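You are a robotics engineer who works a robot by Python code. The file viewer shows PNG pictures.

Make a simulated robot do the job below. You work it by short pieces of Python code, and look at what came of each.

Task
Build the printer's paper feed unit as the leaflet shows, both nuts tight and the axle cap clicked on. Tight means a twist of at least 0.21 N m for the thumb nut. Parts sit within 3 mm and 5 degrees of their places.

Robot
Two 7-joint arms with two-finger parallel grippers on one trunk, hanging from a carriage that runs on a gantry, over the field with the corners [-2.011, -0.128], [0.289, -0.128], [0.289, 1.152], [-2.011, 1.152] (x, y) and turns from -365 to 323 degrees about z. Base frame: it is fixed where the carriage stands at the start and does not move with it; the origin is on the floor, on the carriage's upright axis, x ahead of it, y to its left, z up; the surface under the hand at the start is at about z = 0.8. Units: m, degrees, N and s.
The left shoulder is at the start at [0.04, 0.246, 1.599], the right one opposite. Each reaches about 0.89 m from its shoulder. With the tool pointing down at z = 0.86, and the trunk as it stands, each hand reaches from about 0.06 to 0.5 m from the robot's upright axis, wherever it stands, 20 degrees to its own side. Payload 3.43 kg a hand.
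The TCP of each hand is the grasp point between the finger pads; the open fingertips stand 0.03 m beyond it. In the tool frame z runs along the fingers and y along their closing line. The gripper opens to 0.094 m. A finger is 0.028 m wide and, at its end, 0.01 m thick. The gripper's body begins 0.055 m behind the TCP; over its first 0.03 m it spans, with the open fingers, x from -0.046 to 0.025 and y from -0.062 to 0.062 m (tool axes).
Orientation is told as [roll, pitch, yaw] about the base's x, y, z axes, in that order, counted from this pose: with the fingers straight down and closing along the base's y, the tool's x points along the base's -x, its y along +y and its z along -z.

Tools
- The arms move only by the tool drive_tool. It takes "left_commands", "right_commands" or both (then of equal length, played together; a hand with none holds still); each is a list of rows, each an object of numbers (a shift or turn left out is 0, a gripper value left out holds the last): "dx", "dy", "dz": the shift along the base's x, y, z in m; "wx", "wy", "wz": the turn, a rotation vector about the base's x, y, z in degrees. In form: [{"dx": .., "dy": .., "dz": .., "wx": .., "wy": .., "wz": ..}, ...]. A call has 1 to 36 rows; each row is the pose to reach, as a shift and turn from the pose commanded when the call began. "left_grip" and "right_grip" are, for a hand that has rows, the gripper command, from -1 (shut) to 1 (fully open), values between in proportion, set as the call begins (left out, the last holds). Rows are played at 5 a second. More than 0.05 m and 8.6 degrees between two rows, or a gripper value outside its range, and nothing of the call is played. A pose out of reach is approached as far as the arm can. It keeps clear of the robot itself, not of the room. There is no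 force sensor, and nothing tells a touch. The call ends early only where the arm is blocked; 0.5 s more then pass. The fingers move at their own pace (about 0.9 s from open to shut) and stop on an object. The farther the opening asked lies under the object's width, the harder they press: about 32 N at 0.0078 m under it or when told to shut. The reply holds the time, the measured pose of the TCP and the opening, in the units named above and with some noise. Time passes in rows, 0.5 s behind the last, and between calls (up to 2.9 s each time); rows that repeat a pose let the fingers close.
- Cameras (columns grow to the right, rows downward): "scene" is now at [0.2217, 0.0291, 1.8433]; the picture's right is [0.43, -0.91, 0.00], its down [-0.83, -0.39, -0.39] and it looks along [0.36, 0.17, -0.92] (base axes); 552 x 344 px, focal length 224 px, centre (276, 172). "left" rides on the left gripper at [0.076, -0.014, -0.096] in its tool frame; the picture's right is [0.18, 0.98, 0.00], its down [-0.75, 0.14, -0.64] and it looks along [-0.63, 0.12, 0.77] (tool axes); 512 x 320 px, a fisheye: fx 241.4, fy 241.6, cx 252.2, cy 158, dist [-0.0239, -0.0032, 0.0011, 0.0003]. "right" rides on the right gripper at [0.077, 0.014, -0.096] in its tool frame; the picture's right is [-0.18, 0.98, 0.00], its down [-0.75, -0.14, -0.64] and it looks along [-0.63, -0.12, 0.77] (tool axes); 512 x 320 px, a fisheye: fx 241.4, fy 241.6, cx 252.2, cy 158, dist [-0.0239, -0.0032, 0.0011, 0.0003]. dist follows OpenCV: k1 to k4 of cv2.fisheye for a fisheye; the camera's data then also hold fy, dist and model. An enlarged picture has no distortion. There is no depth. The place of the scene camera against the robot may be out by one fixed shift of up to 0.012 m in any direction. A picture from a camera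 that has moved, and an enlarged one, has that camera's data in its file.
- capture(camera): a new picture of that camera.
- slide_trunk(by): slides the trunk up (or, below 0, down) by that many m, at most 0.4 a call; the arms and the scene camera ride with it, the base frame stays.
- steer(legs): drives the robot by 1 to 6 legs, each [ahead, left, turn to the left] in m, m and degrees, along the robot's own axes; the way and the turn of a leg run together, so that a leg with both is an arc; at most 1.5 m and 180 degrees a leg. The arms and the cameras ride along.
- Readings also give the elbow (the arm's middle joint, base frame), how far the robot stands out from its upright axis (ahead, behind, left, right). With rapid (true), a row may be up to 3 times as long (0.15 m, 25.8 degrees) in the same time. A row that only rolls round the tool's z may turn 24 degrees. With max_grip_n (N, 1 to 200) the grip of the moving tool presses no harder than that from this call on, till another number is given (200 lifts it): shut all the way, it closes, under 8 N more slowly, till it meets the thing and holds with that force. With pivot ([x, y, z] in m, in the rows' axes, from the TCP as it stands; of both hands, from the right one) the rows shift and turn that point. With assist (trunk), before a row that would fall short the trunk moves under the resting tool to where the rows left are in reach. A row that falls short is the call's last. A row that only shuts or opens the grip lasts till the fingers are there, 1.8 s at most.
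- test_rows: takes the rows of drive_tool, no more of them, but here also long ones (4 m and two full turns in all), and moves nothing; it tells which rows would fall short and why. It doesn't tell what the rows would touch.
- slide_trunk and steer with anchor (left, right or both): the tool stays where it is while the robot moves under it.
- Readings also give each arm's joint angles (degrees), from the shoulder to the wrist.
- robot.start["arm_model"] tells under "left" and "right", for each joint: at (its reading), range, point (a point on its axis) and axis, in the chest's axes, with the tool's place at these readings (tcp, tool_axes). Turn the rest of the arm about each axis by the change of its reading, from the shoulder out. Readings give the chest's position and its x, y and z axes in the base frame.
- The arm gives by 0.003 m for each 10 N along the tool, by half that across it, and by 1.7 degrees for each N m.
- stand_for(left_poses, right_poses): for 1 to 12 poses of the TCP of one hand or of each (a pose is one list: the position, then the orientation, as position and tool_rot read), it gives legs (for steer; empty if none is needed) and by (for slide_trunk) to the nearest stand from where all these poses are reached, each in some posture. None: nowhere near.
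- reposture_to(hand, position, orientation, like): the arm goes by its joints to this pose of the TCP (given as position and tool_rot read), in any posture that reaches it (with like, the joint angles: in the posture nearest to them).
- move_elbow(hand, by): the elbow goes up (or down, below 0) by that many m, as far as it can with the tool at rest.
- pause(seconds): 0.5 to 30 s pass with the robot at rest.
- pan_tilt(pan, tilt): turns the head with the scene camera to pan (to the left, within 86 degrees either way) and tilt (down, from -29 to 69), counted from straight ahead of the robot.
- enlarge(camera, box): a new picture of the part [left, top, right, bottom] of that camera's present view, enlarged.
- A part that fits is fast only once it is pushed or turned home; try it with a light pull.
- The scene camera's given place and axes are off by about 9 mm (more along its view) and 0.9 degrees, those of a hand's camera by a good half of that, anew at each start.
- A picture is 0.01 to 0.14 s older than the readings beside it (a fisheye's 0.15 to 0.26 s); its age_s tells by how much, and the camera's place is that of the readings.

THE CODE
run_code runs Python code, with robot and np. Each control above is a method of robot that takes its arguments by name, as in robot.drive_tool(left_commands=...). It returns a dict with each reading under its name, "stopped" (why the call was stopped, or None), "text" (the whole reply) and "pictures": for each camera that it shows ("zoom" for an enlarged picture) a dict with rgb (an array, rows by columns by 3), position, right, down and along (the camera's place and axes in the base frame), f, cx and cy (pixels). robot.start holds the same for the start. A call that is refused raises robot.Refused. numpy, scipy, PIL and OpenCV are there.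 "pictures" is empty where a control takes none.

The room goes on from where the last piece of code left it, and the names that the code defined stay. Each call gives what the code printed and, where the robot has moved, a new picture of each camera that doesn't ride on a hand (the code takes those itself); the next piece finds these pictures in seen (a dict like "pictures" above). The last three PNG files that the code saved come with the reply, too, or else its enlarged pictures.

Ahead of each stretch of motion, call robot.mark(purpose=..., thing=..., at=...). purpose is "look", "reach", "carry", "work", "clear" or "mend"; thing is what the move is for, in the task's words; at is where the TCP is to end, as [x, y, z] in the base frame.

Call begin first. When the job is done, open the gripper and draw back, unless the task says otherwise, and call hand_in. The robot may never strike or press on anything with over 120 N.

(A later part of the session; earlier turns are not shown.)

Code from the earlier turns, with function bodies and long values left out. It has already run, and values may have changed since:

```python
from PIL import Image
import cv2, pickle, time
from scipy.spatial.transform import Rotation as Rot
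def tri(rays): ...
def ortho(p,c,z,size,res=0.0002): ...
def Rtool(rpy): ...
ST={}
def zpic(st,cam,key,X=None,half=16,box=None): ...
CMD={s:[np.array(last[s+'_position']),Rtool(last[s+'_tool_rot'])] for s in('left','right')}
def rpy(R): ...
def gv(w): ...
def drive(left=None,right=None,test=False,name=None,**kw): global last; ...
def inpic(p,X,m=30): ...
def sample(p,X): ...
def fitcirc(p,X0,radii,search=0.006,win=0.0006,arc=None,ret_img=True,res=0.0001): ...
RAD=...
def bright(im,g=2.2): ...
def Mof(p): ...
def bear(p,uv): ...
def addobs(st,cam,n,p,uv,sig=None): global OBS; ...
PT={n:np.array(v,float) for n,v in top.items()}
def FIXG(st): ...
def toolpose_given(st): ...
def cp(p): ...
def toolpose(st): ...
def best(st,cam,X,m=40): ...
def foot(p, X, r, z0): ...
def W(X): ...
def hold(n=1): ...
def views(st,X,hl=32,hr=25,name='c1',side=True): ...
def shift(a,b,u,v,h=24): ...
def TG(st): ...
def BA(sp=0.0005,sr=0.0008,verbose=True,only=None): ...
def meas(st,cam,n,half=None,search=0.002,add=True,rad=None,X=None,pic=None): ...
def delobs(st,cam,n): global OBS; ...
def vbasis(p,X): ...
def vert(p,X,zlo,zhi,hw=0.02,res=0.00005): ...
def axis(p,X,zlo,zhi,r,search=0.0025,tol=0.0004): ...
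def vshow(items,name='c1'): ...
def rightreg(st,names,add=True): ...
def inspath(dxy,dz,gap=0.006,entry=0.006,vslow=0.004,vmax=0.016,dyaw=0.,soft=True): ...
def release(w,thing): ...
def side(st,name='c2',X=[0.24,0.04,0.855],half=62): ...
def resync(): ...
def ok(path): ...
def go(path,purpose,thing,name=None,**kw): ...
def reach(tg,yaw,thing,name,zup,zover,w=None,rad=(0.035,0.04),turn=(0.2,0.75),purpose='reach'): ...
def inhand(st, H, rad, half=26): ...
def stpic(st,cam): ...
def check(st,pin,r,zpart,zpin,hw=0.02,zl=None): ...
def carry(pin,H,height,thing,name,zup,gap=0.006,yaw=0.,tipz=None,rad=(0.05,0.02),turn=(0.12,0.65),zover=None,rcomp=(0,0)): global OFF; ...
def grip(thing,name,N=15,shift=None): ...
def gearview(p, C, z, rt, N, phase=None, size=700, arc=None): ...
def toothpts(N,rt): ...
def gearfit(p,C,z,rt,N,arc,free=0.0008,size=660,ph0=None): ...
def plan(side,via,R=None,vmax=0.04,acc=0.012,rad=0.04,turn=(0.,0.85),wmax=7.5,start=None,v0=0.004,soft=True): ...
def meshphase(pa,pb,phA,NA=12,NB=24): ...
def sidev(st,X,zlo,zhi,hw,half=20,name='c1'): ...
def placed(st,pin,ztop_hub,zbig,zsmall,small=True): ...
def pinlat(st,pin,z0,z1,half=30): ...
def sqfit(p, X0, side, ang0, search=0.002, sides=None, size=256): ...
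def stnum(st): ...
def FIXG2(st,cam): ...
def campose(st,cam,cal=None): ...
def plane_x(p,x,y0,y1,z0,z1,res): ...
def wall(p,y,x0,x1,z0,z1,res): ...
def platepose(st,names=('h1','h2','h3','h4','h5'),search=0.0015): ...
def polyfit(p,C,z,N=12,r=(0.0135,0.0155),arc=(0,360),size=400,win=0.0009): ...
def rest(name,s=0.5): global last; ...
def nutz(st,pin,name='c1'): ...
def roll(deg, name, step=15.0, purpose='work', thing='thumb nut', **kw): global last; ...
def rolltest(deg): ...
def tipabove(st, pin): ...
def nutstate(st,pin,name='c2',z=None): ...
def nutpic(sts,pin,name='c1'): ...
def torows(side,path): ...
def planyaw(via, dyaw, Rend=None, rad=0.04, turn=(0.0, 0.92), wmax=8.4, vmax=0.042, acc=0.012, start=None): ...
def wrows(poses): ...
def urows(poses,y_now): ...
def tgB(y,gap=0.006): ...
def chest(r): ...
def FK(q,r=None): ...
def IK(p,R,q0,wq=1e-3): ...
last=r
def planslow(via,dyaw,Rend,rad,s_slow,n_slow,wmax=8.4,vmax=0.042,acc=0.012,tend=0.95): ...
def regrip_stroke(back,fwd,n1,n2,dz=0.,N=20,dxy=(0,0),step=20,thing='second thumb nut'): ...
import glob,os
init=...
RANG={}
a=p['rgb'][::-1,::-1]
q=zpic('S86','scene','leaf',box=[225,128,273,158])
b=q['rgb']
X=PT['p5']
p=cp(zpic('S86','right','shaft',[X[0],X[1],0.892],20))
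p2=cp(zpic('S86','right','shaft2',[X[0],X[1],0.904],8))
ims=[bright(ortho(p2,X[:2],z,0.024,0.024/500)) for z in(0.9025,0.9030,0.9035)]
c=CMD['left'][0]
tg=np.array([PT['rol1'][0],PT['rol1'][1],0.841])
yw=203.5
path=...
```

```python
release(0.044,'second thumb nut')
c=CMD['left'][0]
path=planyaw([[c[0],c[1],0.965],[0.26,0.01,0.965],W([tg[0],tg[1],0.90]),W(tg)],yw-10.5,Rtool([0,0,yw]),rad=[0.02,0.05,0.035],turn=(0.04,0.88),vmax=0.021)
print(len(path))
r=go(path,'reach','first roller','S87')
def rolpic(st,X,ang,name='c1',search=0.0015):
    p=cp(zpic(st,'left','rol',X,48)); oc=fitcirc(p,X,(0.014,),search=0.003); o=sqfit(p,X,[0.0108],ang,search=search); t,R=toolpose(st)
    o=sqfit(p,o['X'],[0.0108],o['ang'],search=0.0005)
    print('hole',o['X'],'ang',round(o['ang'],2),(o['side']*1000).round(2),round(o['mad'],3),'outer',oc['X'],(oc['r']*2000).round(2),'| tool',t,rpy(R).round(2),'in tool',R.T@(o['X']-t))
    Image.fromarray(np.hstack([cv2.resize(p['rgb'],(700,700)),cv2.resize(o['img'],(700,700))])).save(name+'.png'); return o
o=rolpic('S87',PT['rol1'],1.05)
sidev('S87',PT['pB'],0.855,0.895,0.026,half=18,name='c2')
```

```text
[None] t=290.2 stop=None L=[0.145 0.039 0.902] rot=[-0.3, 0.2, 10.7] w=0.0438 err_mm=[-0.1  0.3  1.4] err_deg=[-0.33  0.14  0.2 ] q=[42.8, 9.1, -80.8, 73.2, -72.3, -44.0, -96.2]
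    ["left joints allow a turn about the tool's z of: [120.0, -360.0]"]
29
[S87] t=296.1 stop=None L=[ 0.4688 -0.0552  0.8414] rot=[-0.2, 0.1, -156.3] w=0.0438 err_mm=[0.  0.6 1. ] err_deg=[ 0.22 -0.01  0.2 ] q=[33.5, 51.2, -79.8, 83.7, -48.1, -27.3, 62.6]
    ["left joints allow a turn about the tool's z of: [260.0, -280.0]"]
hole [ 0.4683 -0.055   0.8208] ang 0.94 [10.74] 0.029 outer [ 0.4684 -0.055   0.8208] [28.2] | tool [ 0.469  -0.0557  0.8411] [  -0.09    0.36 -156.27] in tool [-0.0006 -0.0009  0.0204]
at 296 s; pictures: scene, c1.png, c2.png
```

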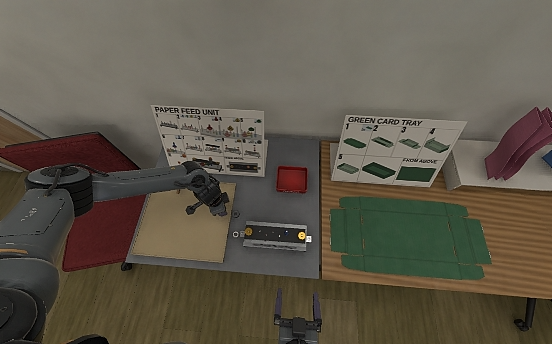

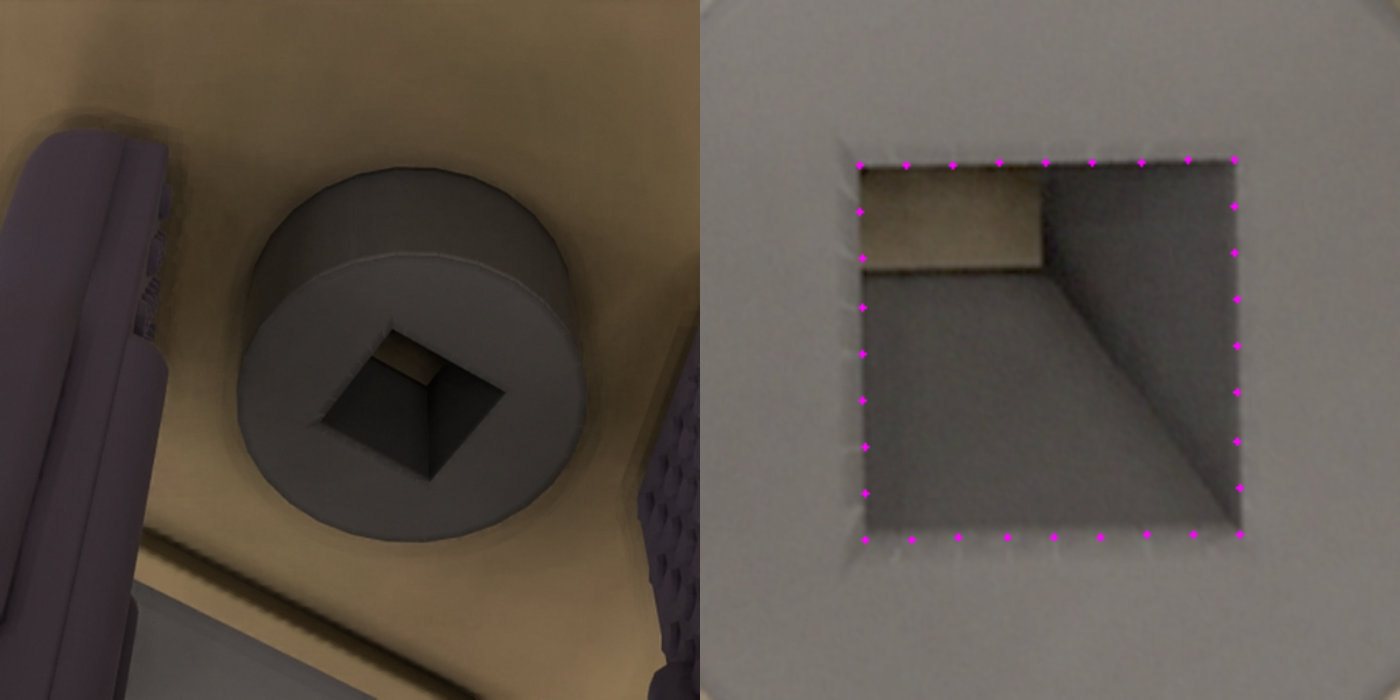

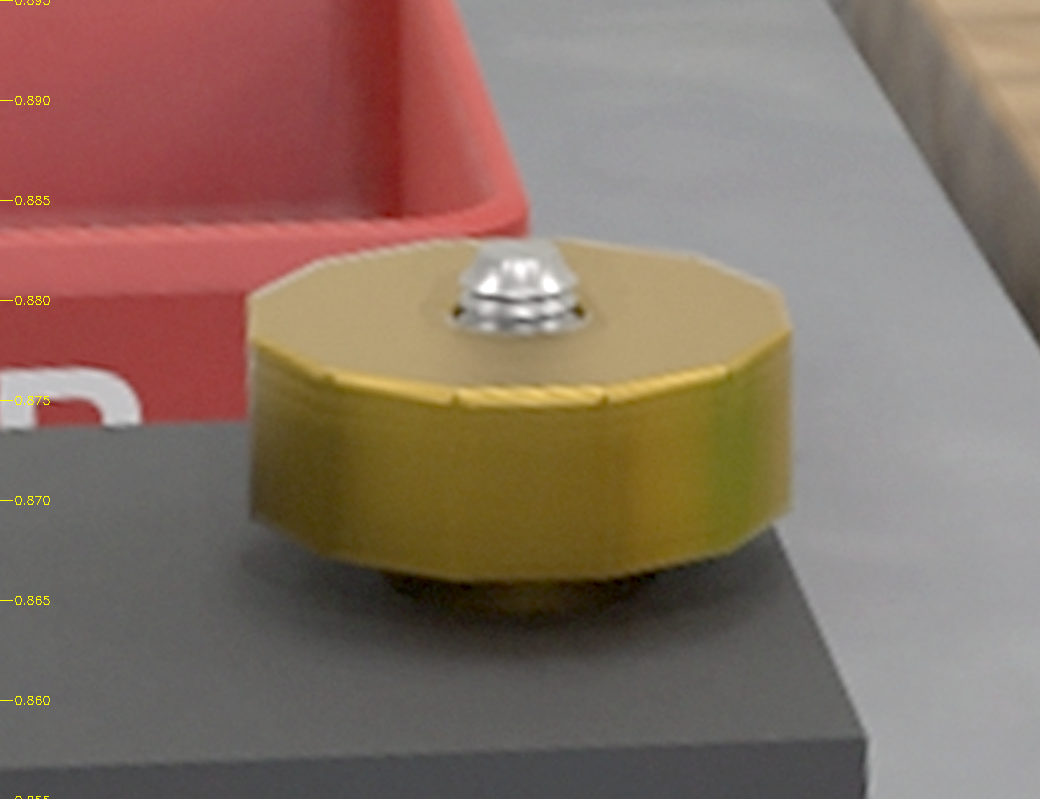

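```python
r=grip('first roller','S88',N=15,shift=np.array([-0.0006,0.0005,0]))
o=rolpic('S88',PT['rol1'],1.0); t,R=toolpose('S88'); H=R.T@(o['X']-t); AH=o['ang']-rpy(R)[2]; print(H,(AH+45)%90-45, last['left_elbow'])
print(FK(last['left_joint angles'])[2].round(3))
```

```text
[S88] t=297.9 stop=None L=[ 0.4679 -0.0548  0.841 ] rot=[-0.1, 0.2, -156.3] w=0.027 err_mm=[-0.3  0.5  0.6] err_deg=[ 0.17 -0.14  0.2 ] q=[33.5, 51.3, -79.8, 83.8, -48.2, -27.3, 62.6]
    ["left joints allow a turn about the tool's z of: [260.0, -280.0]"]
hole [ 0.4681 -0.0552  0.8208] ang 1.55 [10.64] 0.044 outer [ 0.468  -0.0552  0.8208] [27.79] | tool [ 0.468  -0.0554  0.8408] [  -0.16    0.28 -156.32] in tool [ 0.     -0.0001  0.02  ]
[ 0.     -0.0001  0.02  ] -22.126121024685574 [0.6704, 0.0453, 1.2834]
[[ 0.422  0.283  1.477]
 [ 0.49   0.258  1.477]
 [ 0.552  0.198  1.424]
 [ 0.674  0.047  1.283]
 [ 0.496 -0.08   1.1  ]
 [ 0.468 -0.057  1.031]
 [ 0.468 -0.056  0.976]]
at 298 s; pictures: scene, c1.png
```

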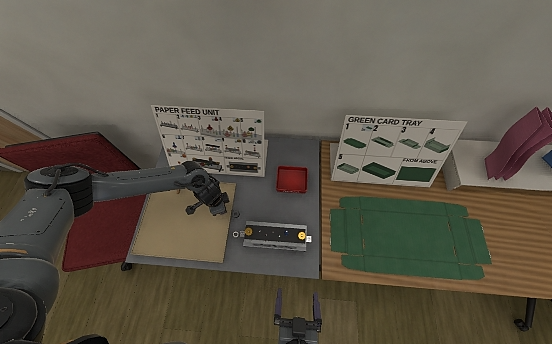

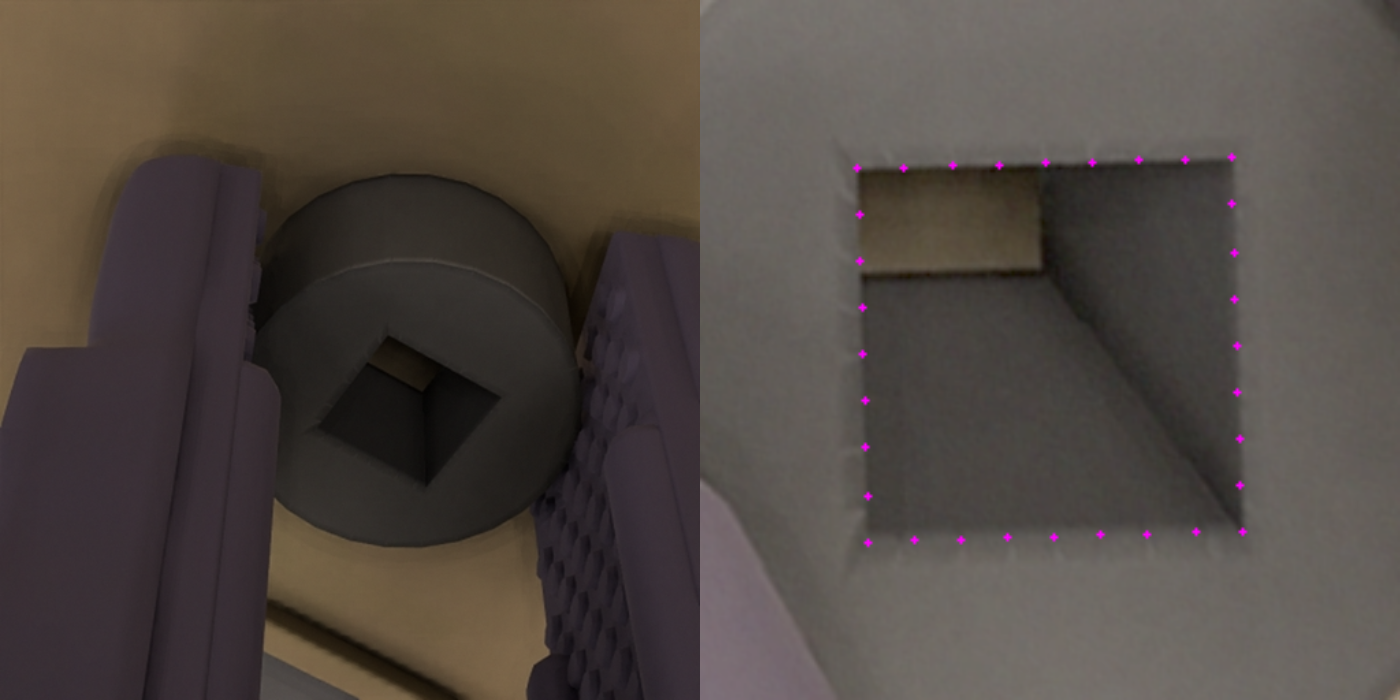

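```python
RH=0.014; ZS=0.9026; yw=198.3; OFF=np.array([-0.0006,0.0002,0.0005])
R=Rtool([0,0,yw]); tg=np.array([PT['p5'][0],PT['p5'][1],ZS+0.0025])-R@(H+[0,0,RH]); c=CMD['left'][0]
path=plan('left',[[c[0],c[1],0.915],[0.33,0.0,0.972],W([tg[0],tg[1],0.972]),W(tg)],R,rad=[0.035,0.04,0.016],vmax=0.04)
print(len(path)); print(np.round([p[0] for p in path[-8:]],4))
go(path,'carry','first roller','S89'); rest('S90')
def rolcheck(st,zlo=0.875,zhi=0.925,marks=(),marksl=()):
    X=np.array([PT['p5'][0],PT['p5'][1],0.90]); pr_=cp(zpic(st,'right','v',X,20)); pl_=cp(zpic(st,'left','v',X,50)); t,R=toolpose(st); P=t+R@H
    er=vbasis(pr_,X)[0]; el=vbasis(pl_,X)[0]; print('tool',t,rpy(R).round(2),'part by readings',P,'side s',round((P-X)@er*1000,2),'left s',round((P-X)@el*1000,2),'er',er[:2].round(3),'el',el[:2].round(3))
    vshow([(pr_,X,zlo,zhi,0.025,list(marks)),(pl_,X,0.855,0.945,0.028,list(marksl))]); return pr_,pl_,er,el
pr_,pl_,er,el=rolcheck('S90')
```

```text
17
[[0.2245 0.026  0.9716]
 [0.2035 0.0312 0.9655]
 [0.2012 0.0318 0.9495]
 [0.2012 0.0318 0.9422]
 [0.2012 0.0318 0.9398]
 [0.2012 0.0318 0.939 ]
 [0.2012 0.0318 0.9387]
 [0.2012 0.0318 0.9386]]
[S89] t=301.4 stop=None L=[0.2004 0.0318 0.9387] rot=[-0.3, 0.1, -161.4] w=0.027 err_mm=[-0.8  0.   0.1] err_deg=[0.32 0.   0.3 ] q=[59.5, 18.1, -101.6, 90.9, -68.4, -28.8, 109.1]
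    ["left joints allow a turn about the tool's z of: [300.0, -70.0]"]
[S90] t=301.9 L=[0.2004, 0.0318, 0.9388] rot=[-0.3, 0.1, -161.4] w=0.027 err=[-0.8  0.   0.2]
tool [0.2009 0.0316 0.9388] [  -0.24    0.06 -161.32] part by readings [0.2009 0.0318 0.9188] side s -0.26 left s -0.4 er [-0.997 -0.073] el [-0.513  0.858]
at 302 s; pictures: scene, c1.png
```

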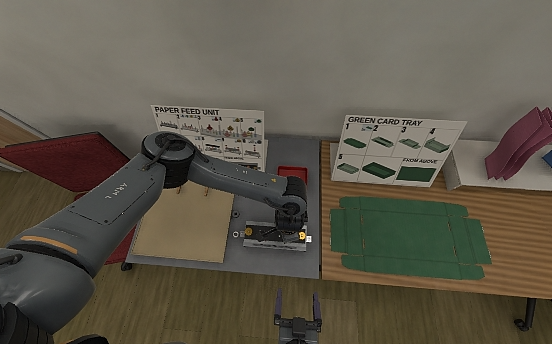

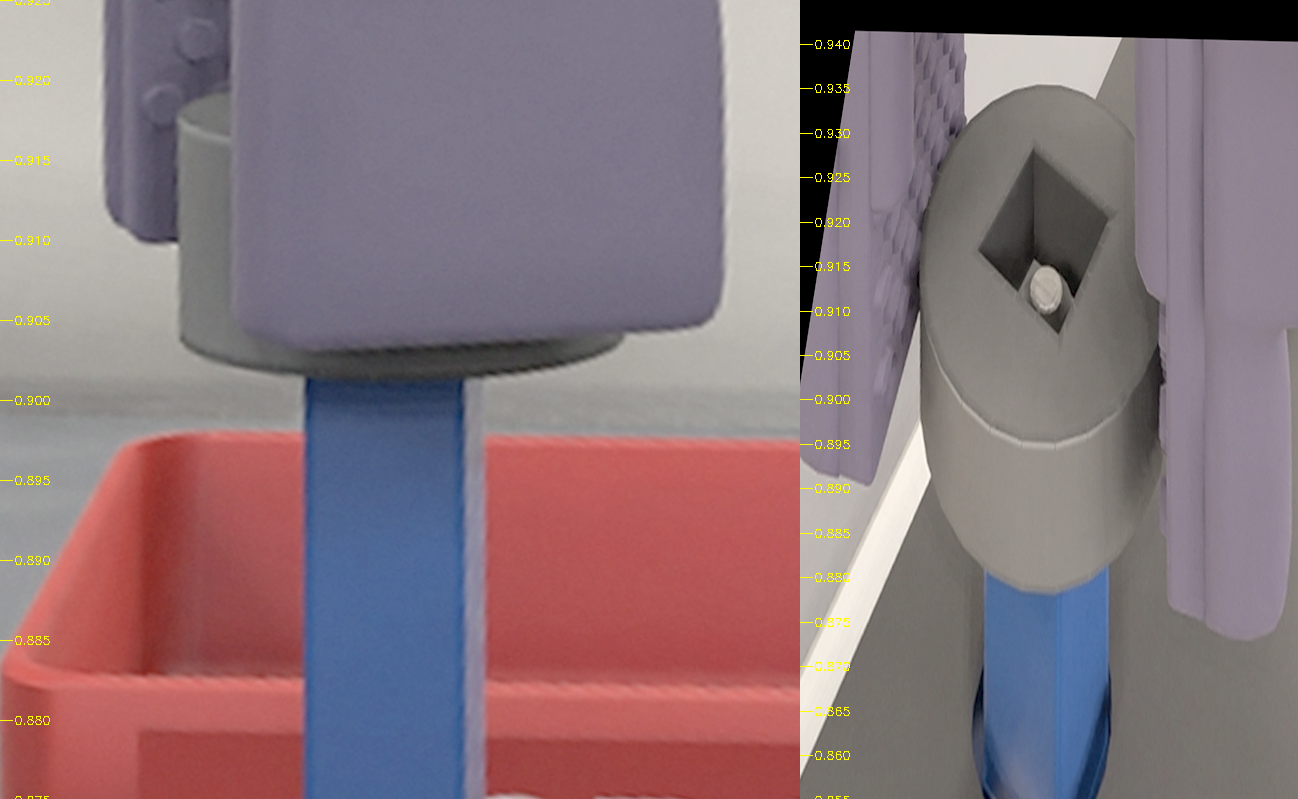

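```python
p0,Ra=CMD['left']; d=np.array([0.00048,0.00045,0]); Rn=Rot.from_euler('z',-0.3,degrees=True).as_matrix()@Ra
path=[(p0+d*0.7,Rn),(p0+d+[0,0,-0.0004],Rn),(p0+d+[0,0,-0.0015],Rn),(p0+d+[0,0,-0.003],Rn),(p0+d+[0,0,-0.0047],Rn)]
r=go(path,'carry','first roller','S91')
pr_,pl_,er,el=rolcheck('S91')
```

```text
[S91] t=303.3 stop=None L=[0.2006 0.0316 0.935 ] rot=[-0.4, 0.0, -161.8] w=0.027 err_mm=[-1.1 -0.6  1.1] err_deg=[0.38 0.12 0.2 ] q=[59.1, 18.0, -101.9, 90.3, -67.7, -28.9, 108.1]
    ["left joints allow a turn about the tool's z of: [300.0, -70.0]"]
tool [0.2015 0.0324 0.9344] [  -0.33    0.08 -161.73] part by readings [0.2015 0.0326 0.9143] side s -0.93 left s 0.02 er [-0.997 -0.073] el [-0.51  0.86]
at 303 s; pictures: scene, c1.png
```

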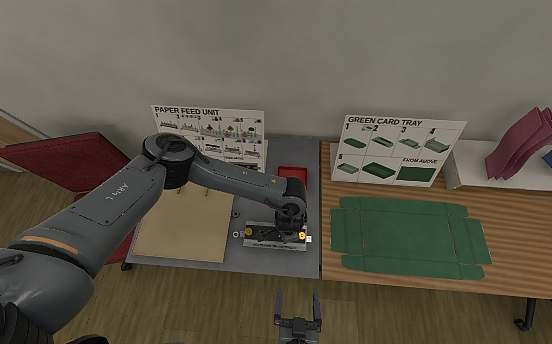

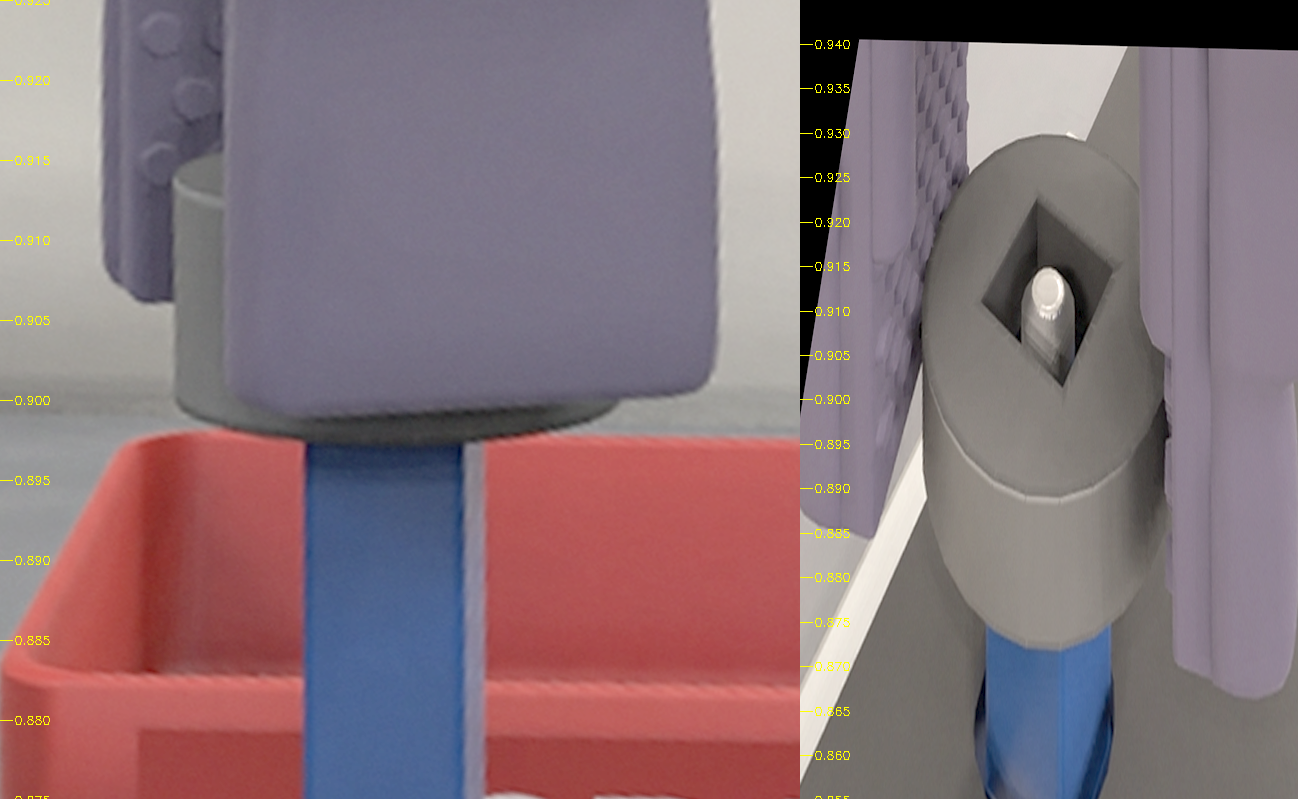

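```python
path=inspath((0,0),-0.0334,gap=0.0,entry=0.002,vslow=0.004,vmax=0.012)
r=go(path,'carry','first roller','S92')
pr_,pl_,er,el=rolcheck('S92',0.858,0.915)
```

```text
[S92] t=304.8 stop=None L=[0.2005 0.0322 0.9003] rot=[-0.3, 0.0, -161.7] w=0.027 err_mm=[-1.2 -0.  -0.2] err_deg=[0.29 0.09 0.3 ] q=[57.1, 16.5, -104.6, 84.8, -62.3, -28.7, 103.7]
    ["left joints allow a turn about the tool's z of: [300.0, -260.0]"]
tool [0.2014 0.0322 0.9011] [  -0.37    0.15 -161.73] part by readings [0.2014 0.0324 0.881 ] side s -0.87 left s -0.15 er [-0.997 -0.073] el [-0.507  0.862]
at 305 s; pictures: scene, c1.png
```

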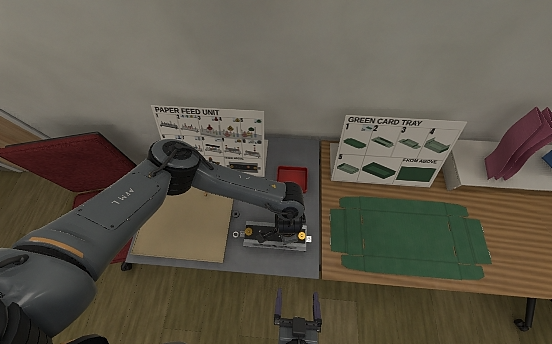

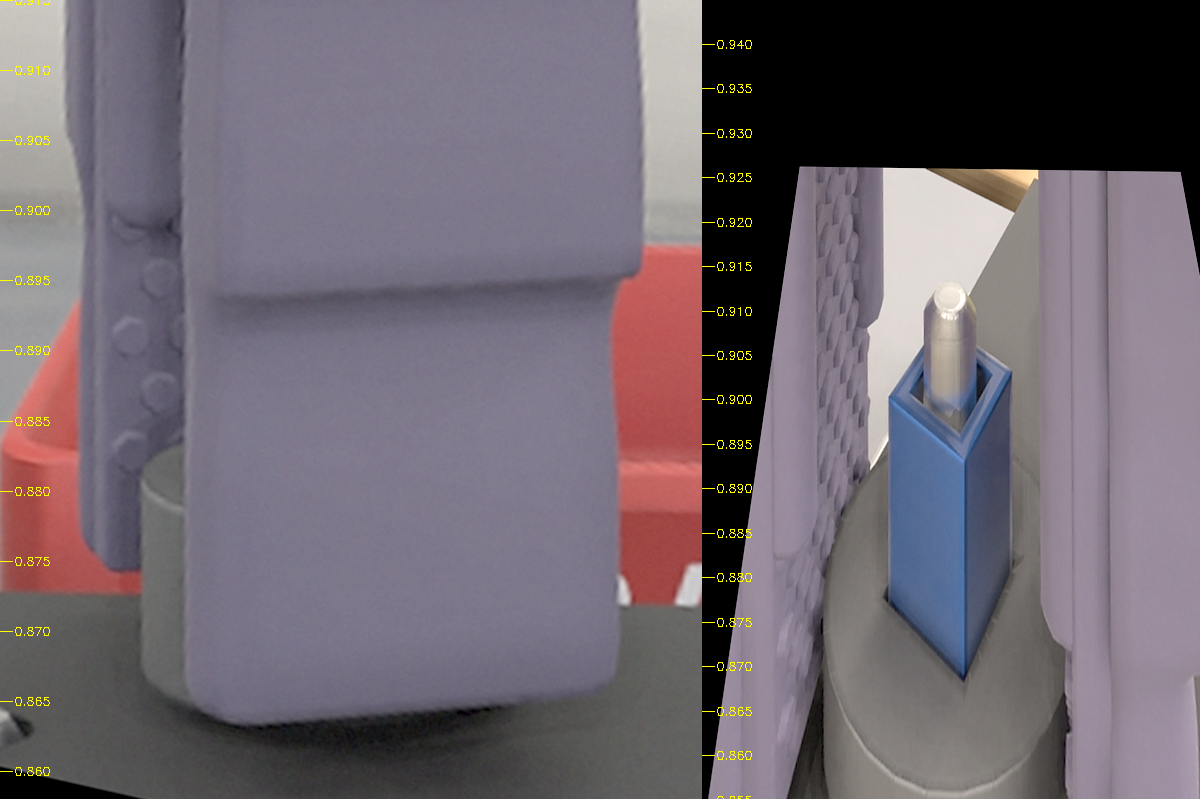

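```python
def grid(O,C,size):
    O=O.copy(); n=O.shape[0]; rs=size/n
    for x in np.arange(np.ceil((C[0]-size/2)*100)/100,C[0]+size/2,0.01):
        v=int(n/2-(x-C[0])/rs); cv2.line(O,(0,v),(10,v),(255,255,0),1); cv2.putText(O,f'{x:.2f}',(12,v+4),cv2.FONT_HERSHEY_SIMPLEX,0.4,(255,255,0),1)
    for y in np.arange(np.ceil((C[1]-size/2)*100)/100,C[1]+size/2,0.01):
        u=int(n/2-(y-C[1])/rs); cv2.line(O,(u,0),(u,10),(255,255,0),1); cv2.putText(O,f'{y:.2f}',(u-14,22),cv2.FONT_HERSHEY_SIMPLEX,0.35,(255,255,0),1)
    return O
C=PT['ring']; ims=[]
ps=cp(zpic('S92','scene','ringw',C,14))
for p in(ps,cp(ST['S6']['pics'][('left','ring')]),cp(ST['S38']['pics'][('left','ring')])):
    ims.append(grid(cv2.resize(bright(ortho(p,C[:2],0.804,0.09,0.09/600)),(600,600)),C,0.09))
Image.fromarray(np.hstack(ims)).save('c1.png')
p=cp(zpic('S92','right','ring',C,10)); Image.fromarray(p['rgb'][::-1,::-1]).resize((700,700),Image.LANCZOS).save('c2.png')
print(RAD['ring']); o=meas('S92','right','ring',add=False); o=meas('S92','scene','ring',add=False)
```

```text
(0.0075, 0.011)
S92 right ring [0.3979 0.0438 0.8068] d_mm [-0.51  0.45] [14.97 21.83] 0.028
S92 scene ring [0.3985 0.0434 0.8068] d_mm [0.02 0.05] [15.09 21.83] 0.031
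at 305 s; pictures: c1.png, c2.png
```

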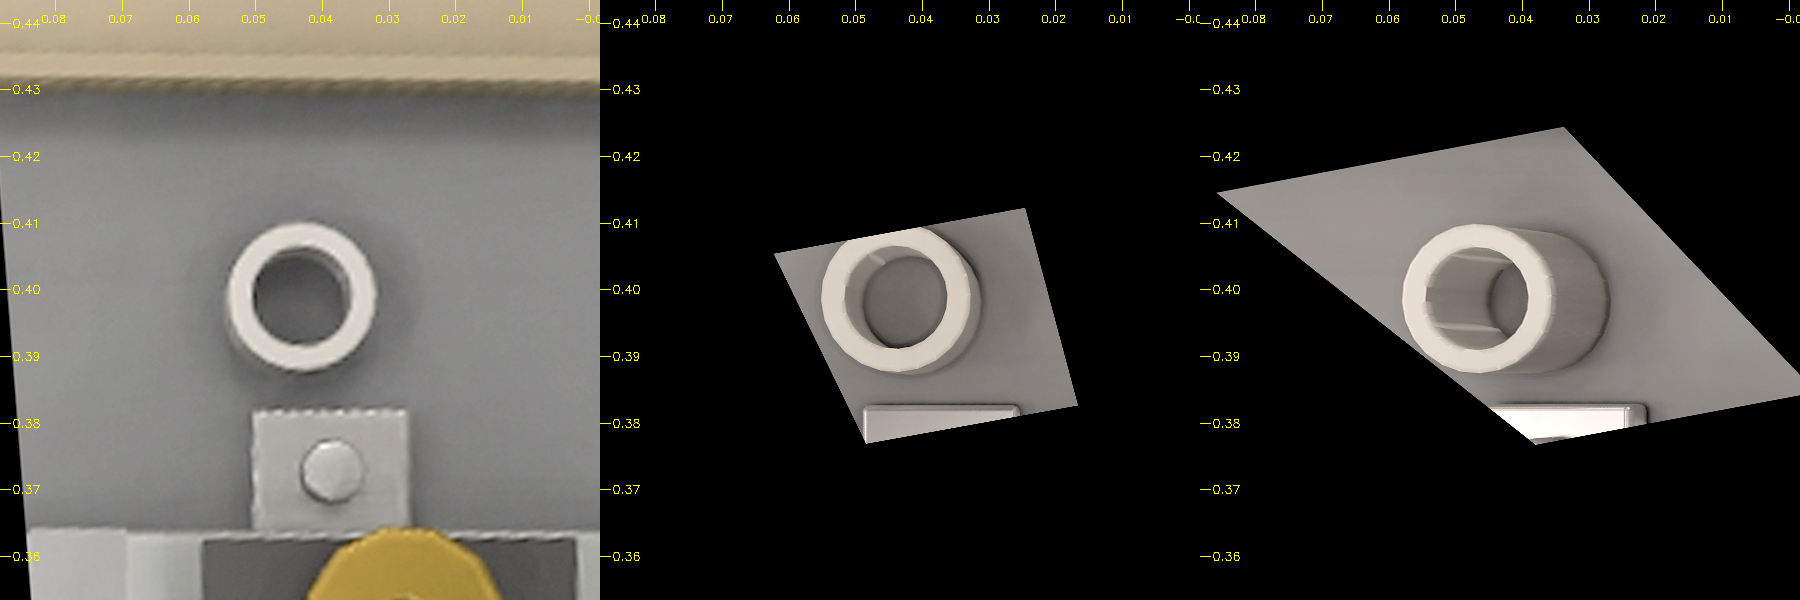

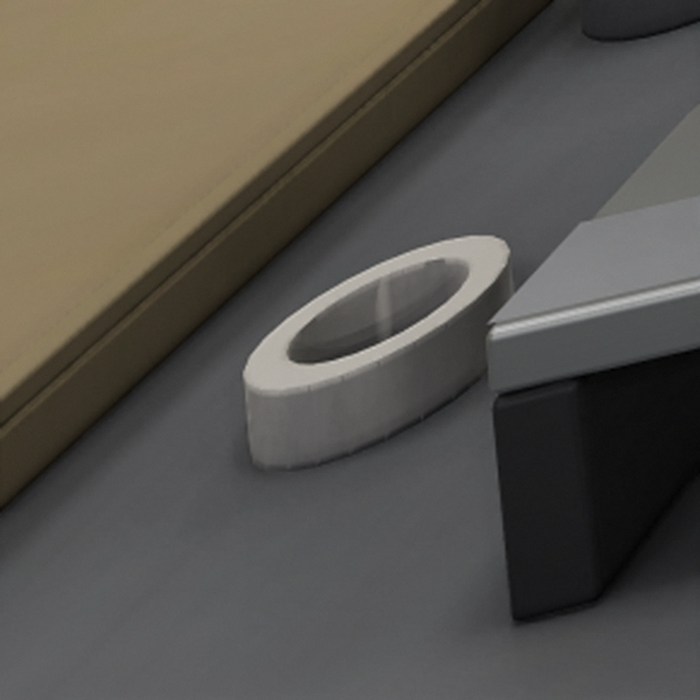

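```python
release(0.037,'first roller'); OFF=np.array([-0.0004,0.0002,0.0005])
c=CMD['left'][0]; tg=np.array([PT['ring'][0]+0.003,PT['ring'][1],0.8318])
path=plan('left',[[c[0],c[1],0.968],[0.30,0.038,0.962],W([tg[0],tg[1],0.945]),W(tg)],Rtool([0,0,180]),rad=[0.02,0.04,0.035],turn=(0.15,0.7),vmax=0.042)
print(len(path)); print(np.round([p[0] for p in path],3))
r=go(path,'reach','white ring','S93')
def ringpic(st,X,name='c1'):
    p=cp(zpic(st,'left','ringv',X,44)); o=fitcirc(p,X,(0.0075,0.011),search=0.003); t,R=toolpose(st)
    print('ring',o['X'],(o['r']*2000).round(2),round(o['mad'],3),'| tool',t,rpy(R).round(2),'in tool',R.T@(o['X']-t))
    Image.fromarray(np.hstack([cv2.resize(p['rgb'],(700,700)),cv2.resize(o['img'],(700,700))])).save(name+'.png'); return o
o=ringpic('S93',PT['ring'])
sidev('S93',PT['p5'],0.858,0.916,0.024,half=24,name='c2')
```

```text
[None] t=305.6 stop=None L=[0.2005 0.0322 0.9003] rot=[-0.4, 0.0, -161.8] w=0.0368 err_mm=[-1.2 -0.  -0.2] err_deg=[0.38 0.12 0.2 ] q=[57.1, 16.5, -104.6, 84.8, -62.3, -28.7, 103.7]
    ["left joints allow a turn about the tool's z of: [300.0, -260.0]"]
17
[[0.202 0.032 0.91 ]
 [0.202 0.032 0.93 ]
 [0.205 0.032 0.961]
 [0.242 0.035 0.966]
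 [0.282 0.037 0.963]
 [0.322 0.039 0.958]
 [0.362 0.041 0.951]
 [0.396 0.043 0.934]
 [0.402 0.043 0.902]
 [0.402 0.043 0.874]
 [0.402 0.043 0.854]
 [0.402 0.043 0.84 ]
 [0.402 0.043 0.834]
 [0.402 0.043 0.832]
 [0.402 0.043 0.832]
 [0.402 0.043 0.831]
 [0.402 0.043 0.831]]
[S93] t=309.1 stop=None L=[0.4    0.0445 0.8319] rot=[-0.4, 0.3, -179.6] w=0.0368 err_mm=[-1.9  1.3  0.6] err_deg=[ 0.4 -0.3  0.4] q=[50.0, 42.3, -114.0, 94.6, -38.7, -31.8, 64.2]
    ["left joints allow a turn about the tool's z of: [250.0, -270.0]"]
ring [0.3987 0.0443 0.8068] [14.83 21.97] 0.033 | tool [0.4005 0.044  0.832 ] [  -0.41    0.34 -179.68] in tool [-0.002  -0.0001  0.0252]
at 309 s; pictures: scene, c1.png, c2.png
```

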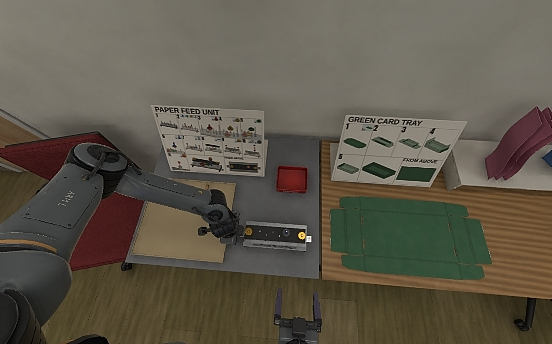

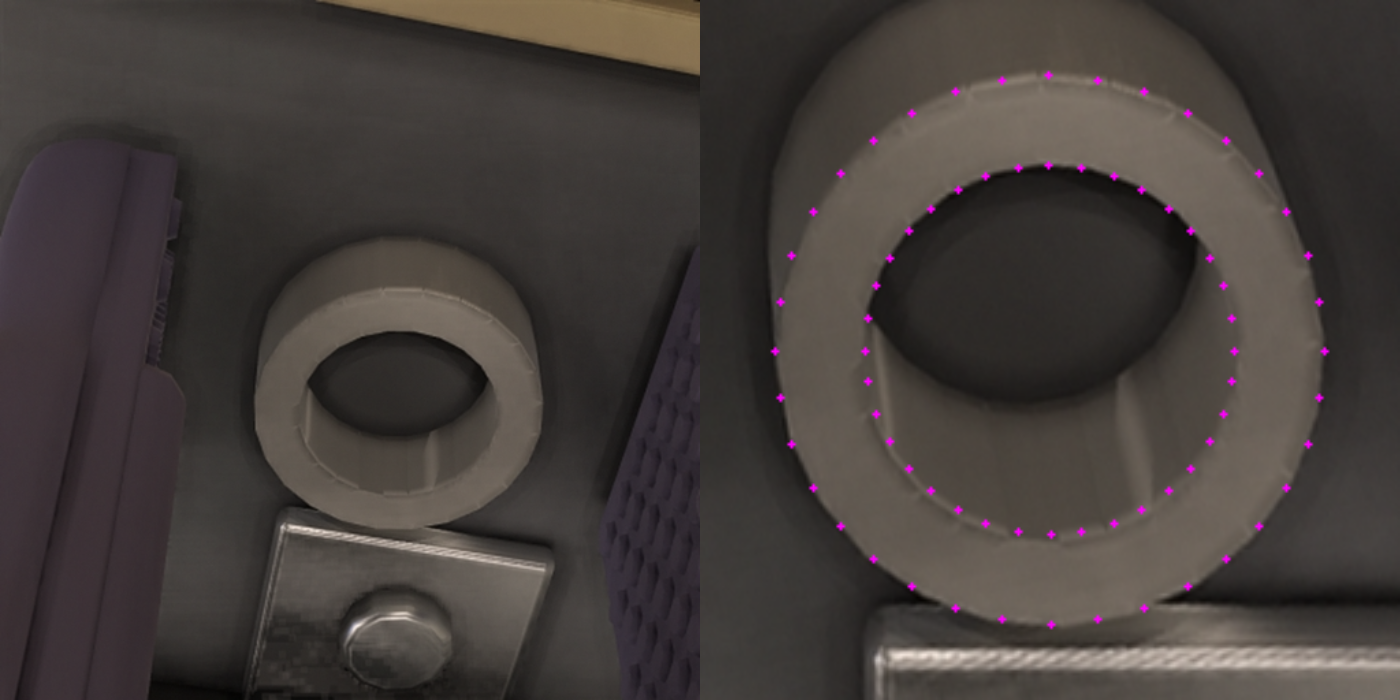

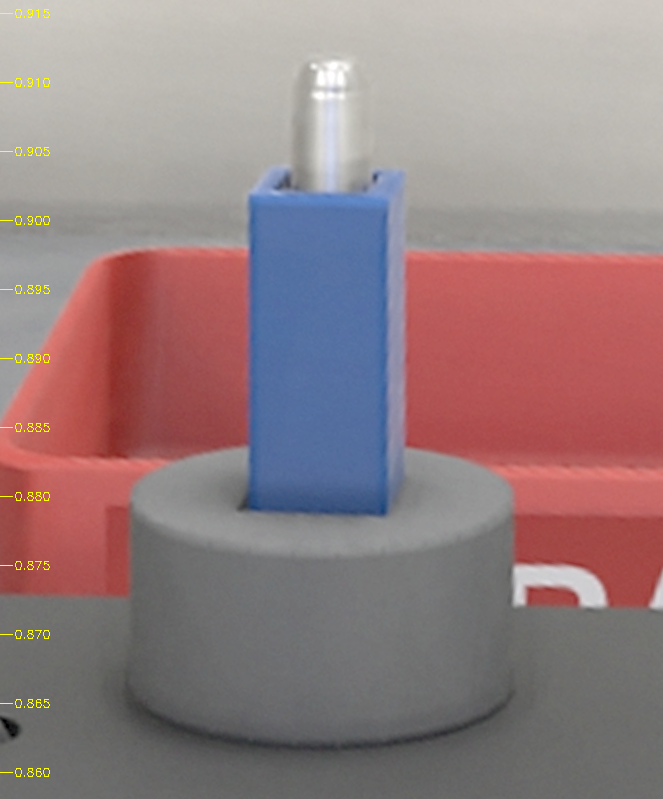

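```python
r=grip('white ring','S94',N=14)
o=ringpic('S94',PT['ring']); t,R=toolpose('S94'); H=R.T@(o['X']-t); print(H)
```

```text
[S94] t=310.7 stop=None L=[0.4    0.0446 0.8318] rot=[-0.4, 0.3, -179.6] w=0.0202 err_mm=[-1.9  1.4  0.5] err_deg=[ 0.4 -0.3  0.4] q=[50.0, 42.3, -114.0, 94.6, -38.7, -31.8, 64.2]
    ["left joints allow a turn about the tool's z of: [250.0, -270.0]"]
ring [0.398  0.0442 0.8068] [15.14 22.29] 0.036 | tool [0.4005 0.0441 0.832 ] [  -0.42    0.33 -179.68] in tool [-0.0026  0.      0.0252]
[-0.0026  0.      0.0252]
at 311 s; pictures: scene, c1.png
```

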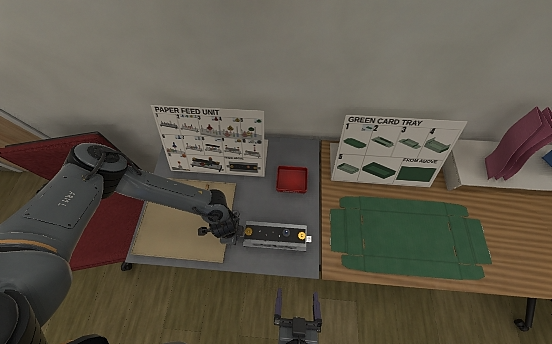

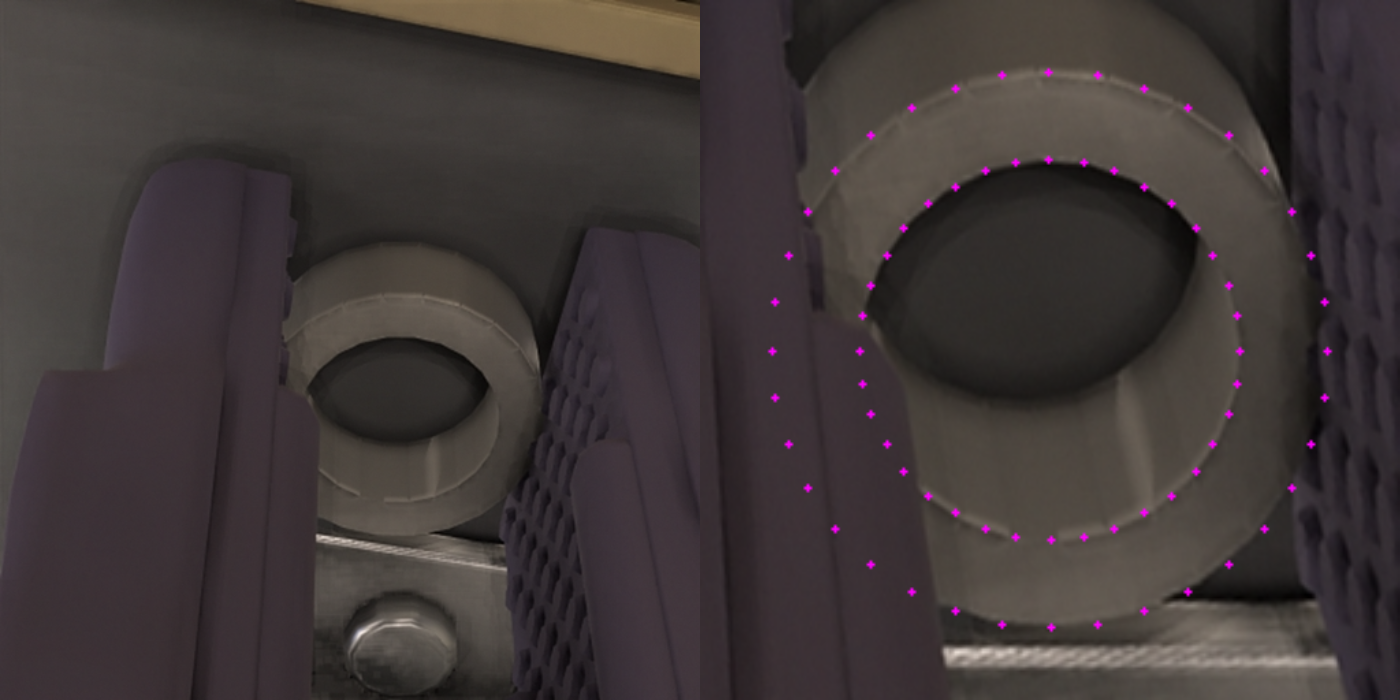

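```python
RH=0.008; yw=168.; OFF=np.array([-0.0005,0.0000,0.0002]); SH=np.array([PT['p5'][0]+0.0005,PT['p5'][1]+0.0002,ZS])
R=Rtool([0,0,yw]); tg=SH+[0,0,0.0028]-R@(H+[0,0,RH]); c=CMD['left'][0]
path=plan('left',[[c[0],c[1],0.955],[0.30,0.038,0.97],W([tg[0],tg[1],0.972]),W(tg)],R,rad=[0.035,0.04,0.016],turn=(0.25,0.7),vmax=0.04)
print(len(path)); print(np.round([p[0] for p in path],3))
go(path,'carry','white ring','S95'); rest('S96')
pr_,pl_,er,el=rolcheck('S96')
```

```text
16
[[0.402 0.043 0.841]
 [0.402 0.043 0.863]
 [0.402 0.043 0.896]
 [0.4   0.043 0.935]
 [0.371 0.042 0.959]
 [0.332 0.04  0.965]
 [0.293 0.037 0.969]
 [0.256 0.035 0.971]
 [0.226 0.033 0.971]
 [0.206 0.032 0.964]
 [0.204 0.032 0.949]
 [0.204 0.032 0.942]
 [0.204 0.032 0.94 ]
 [0.204 0.032 0.939]
 [0.204 0.032 0.938]
 [0.204 0.032 0.938]]
[S95] t=314.0 stop=None L=[0.2031 0.0318 0.9396] rot=[-0.2, 0.0, 168.3] w=0.0202 err_mm=[-1.   0.   1.2] err_deg=[ 0.2  -0.04  0.3 ] q=[62.7, 17.6, -106.1, 91.9, -66.0, -26.6, 81.0]
    ["left joints allow a turn about the tool's z of: [270.0, -100.0]"]
[S96] t=314.5 L=[0.2031, 0.0319, 0.9396] rot=[-0.2, 0.0, 168.3] w=0.0202 err=[-1.   0.1  1.2]
tool [0.2039 0.0319 0.9396] [ -0.2    0.08 168.42] part by readings [0.2014 0.0324 0.9145] side s -0.87 left s 0.33 er [-0.997 -0.073] el [-0.015  1.   ]
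at 315 s; pictures: scene, c1.png
```

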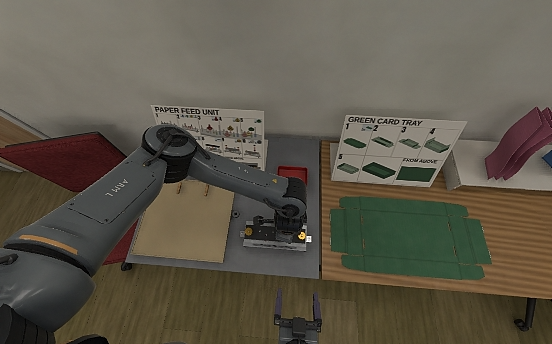

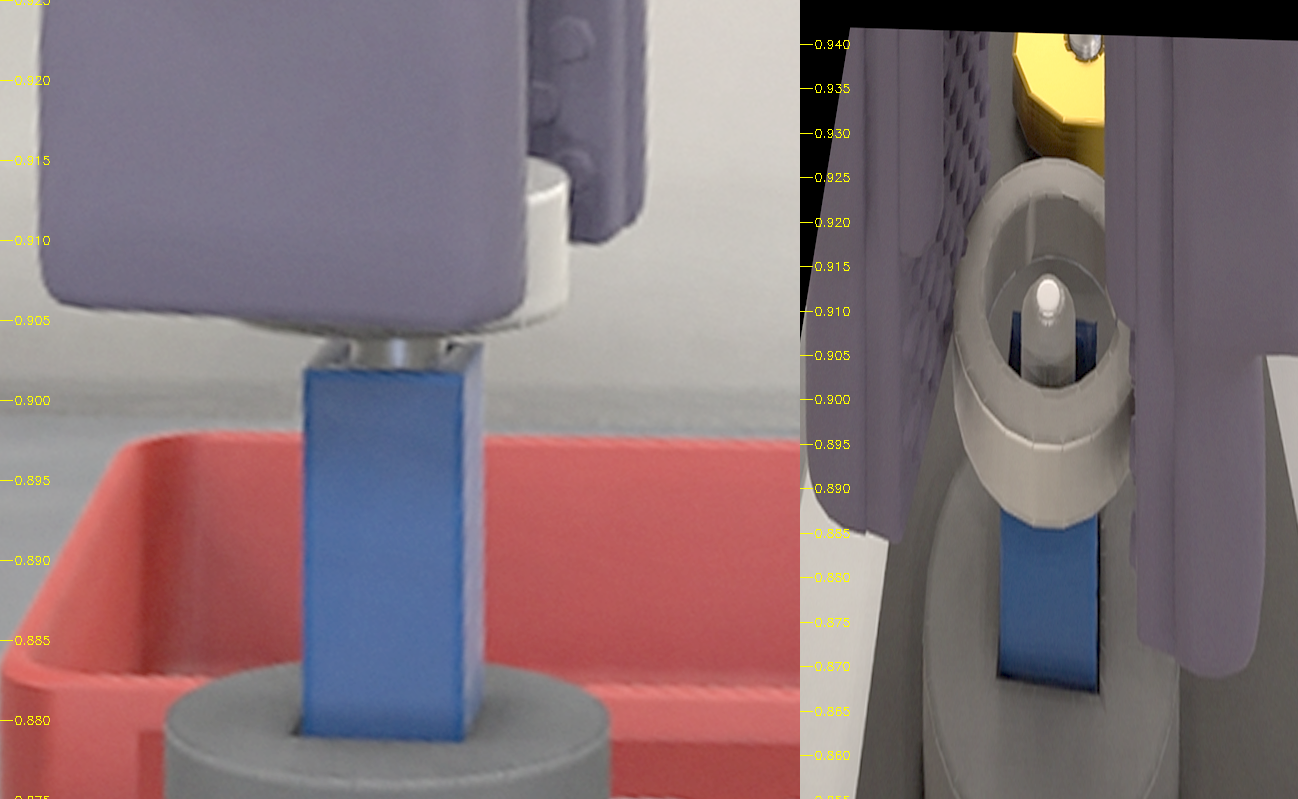

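```python
p0,Ra=CMD['left']
path=[(p0+[0,0,-z],Ra) for z in(0.0012,0.003,0.005,0.0068)]
r=go(path,'carry','white ring','S97')
pr_,pl_,er,el=rolcheck('S97')
```

```text
[S97] t=316.2 stop=None L=[0.2043 0.0334 0.9317] rot=[-0.2, 0.0, 168.3] w=0.02 err_mm=[0.2 1.6 0.1] err_deg=[ 0.2  -0.04  0.3 ] q=[62.0, 17.3, -106.5, 90.9, -65.1, -26.8, 80.2]
    ["left joints allow a turn about the tool's z of: [270.0, -100.0]"]
tool [0.2042 0.0331 0.9321] [ -0.14   0.07 168.37] part by readings [0.2017 0.0336 0.9069] side s -1.24 left s 1.46 er [-0.997 -0.073] el [-0.03  1.  ]
at 316 s; pictures: scene, c1.png
```

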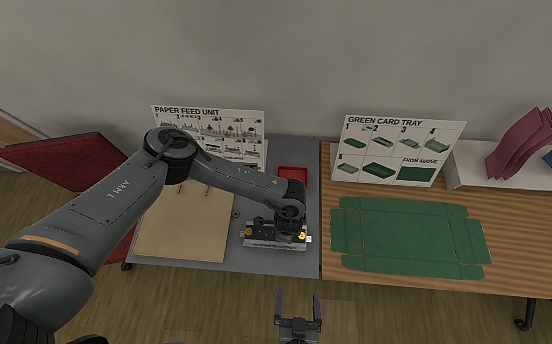

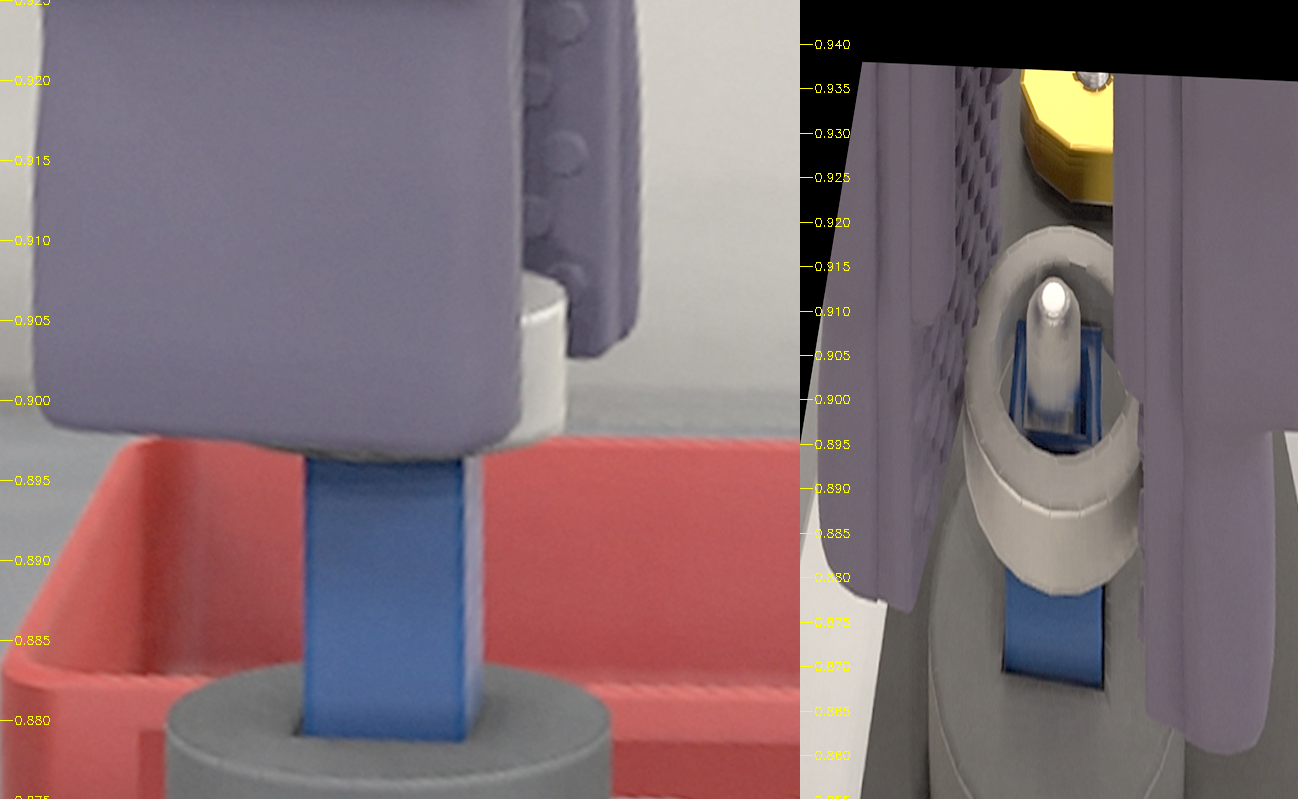

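```python
path=inspath((-0.0001,-0.0004),-0.0175,gap=0.004,entry=0.0,vslow=0.004,vmax=0.010)
r=go(path,'carry','white ring','S98')
pr_,pl_,er,el=rolcheck('S98',0.862,0.915)
C=PT['rol2']; ps=cp(zpic('S98','scene','r2w',C,14))
ims=[grid(cv2.resize(bright(ortho(p,C[:2],z,0.09,0.09/600)),(600,600)),C,0.09) for p,z in((ps,0.810),(cp(ST['S38']['pics'][('left','rol2')]),0.810),(cp(ST['S38']['pics'][('left','rol2')]),0.799))]
Image.fromarray(np.hstack(ims)).save('c2.png')
```

```text
[S98] t=317.6 stop=None L=[0.2037 0.0317 0.9153] rot=[-0.2, 0.0, 168.3] w=0.02 err_mm=[-0.3  0.3  1.2] err_deg=[ 0.2  -0.04  0.3 ] q=[60.5, 16.5, -107.2, 87.9, -62.8, -27.0, 77.7]
    ["left joints allow a turn about the tool's z of: [270.0, -110.0]"]
tool [0.2033 0.0319 0.9158] [ -0.19   0.13 168.38] part by readings [0.2008 0.0325 0.8907] side s -0.29 left s 0.4 er [-0.997 -0.073] el [-0.016  1.   ]
at 318 s; pictures: scene, c1.png, c2.png
```

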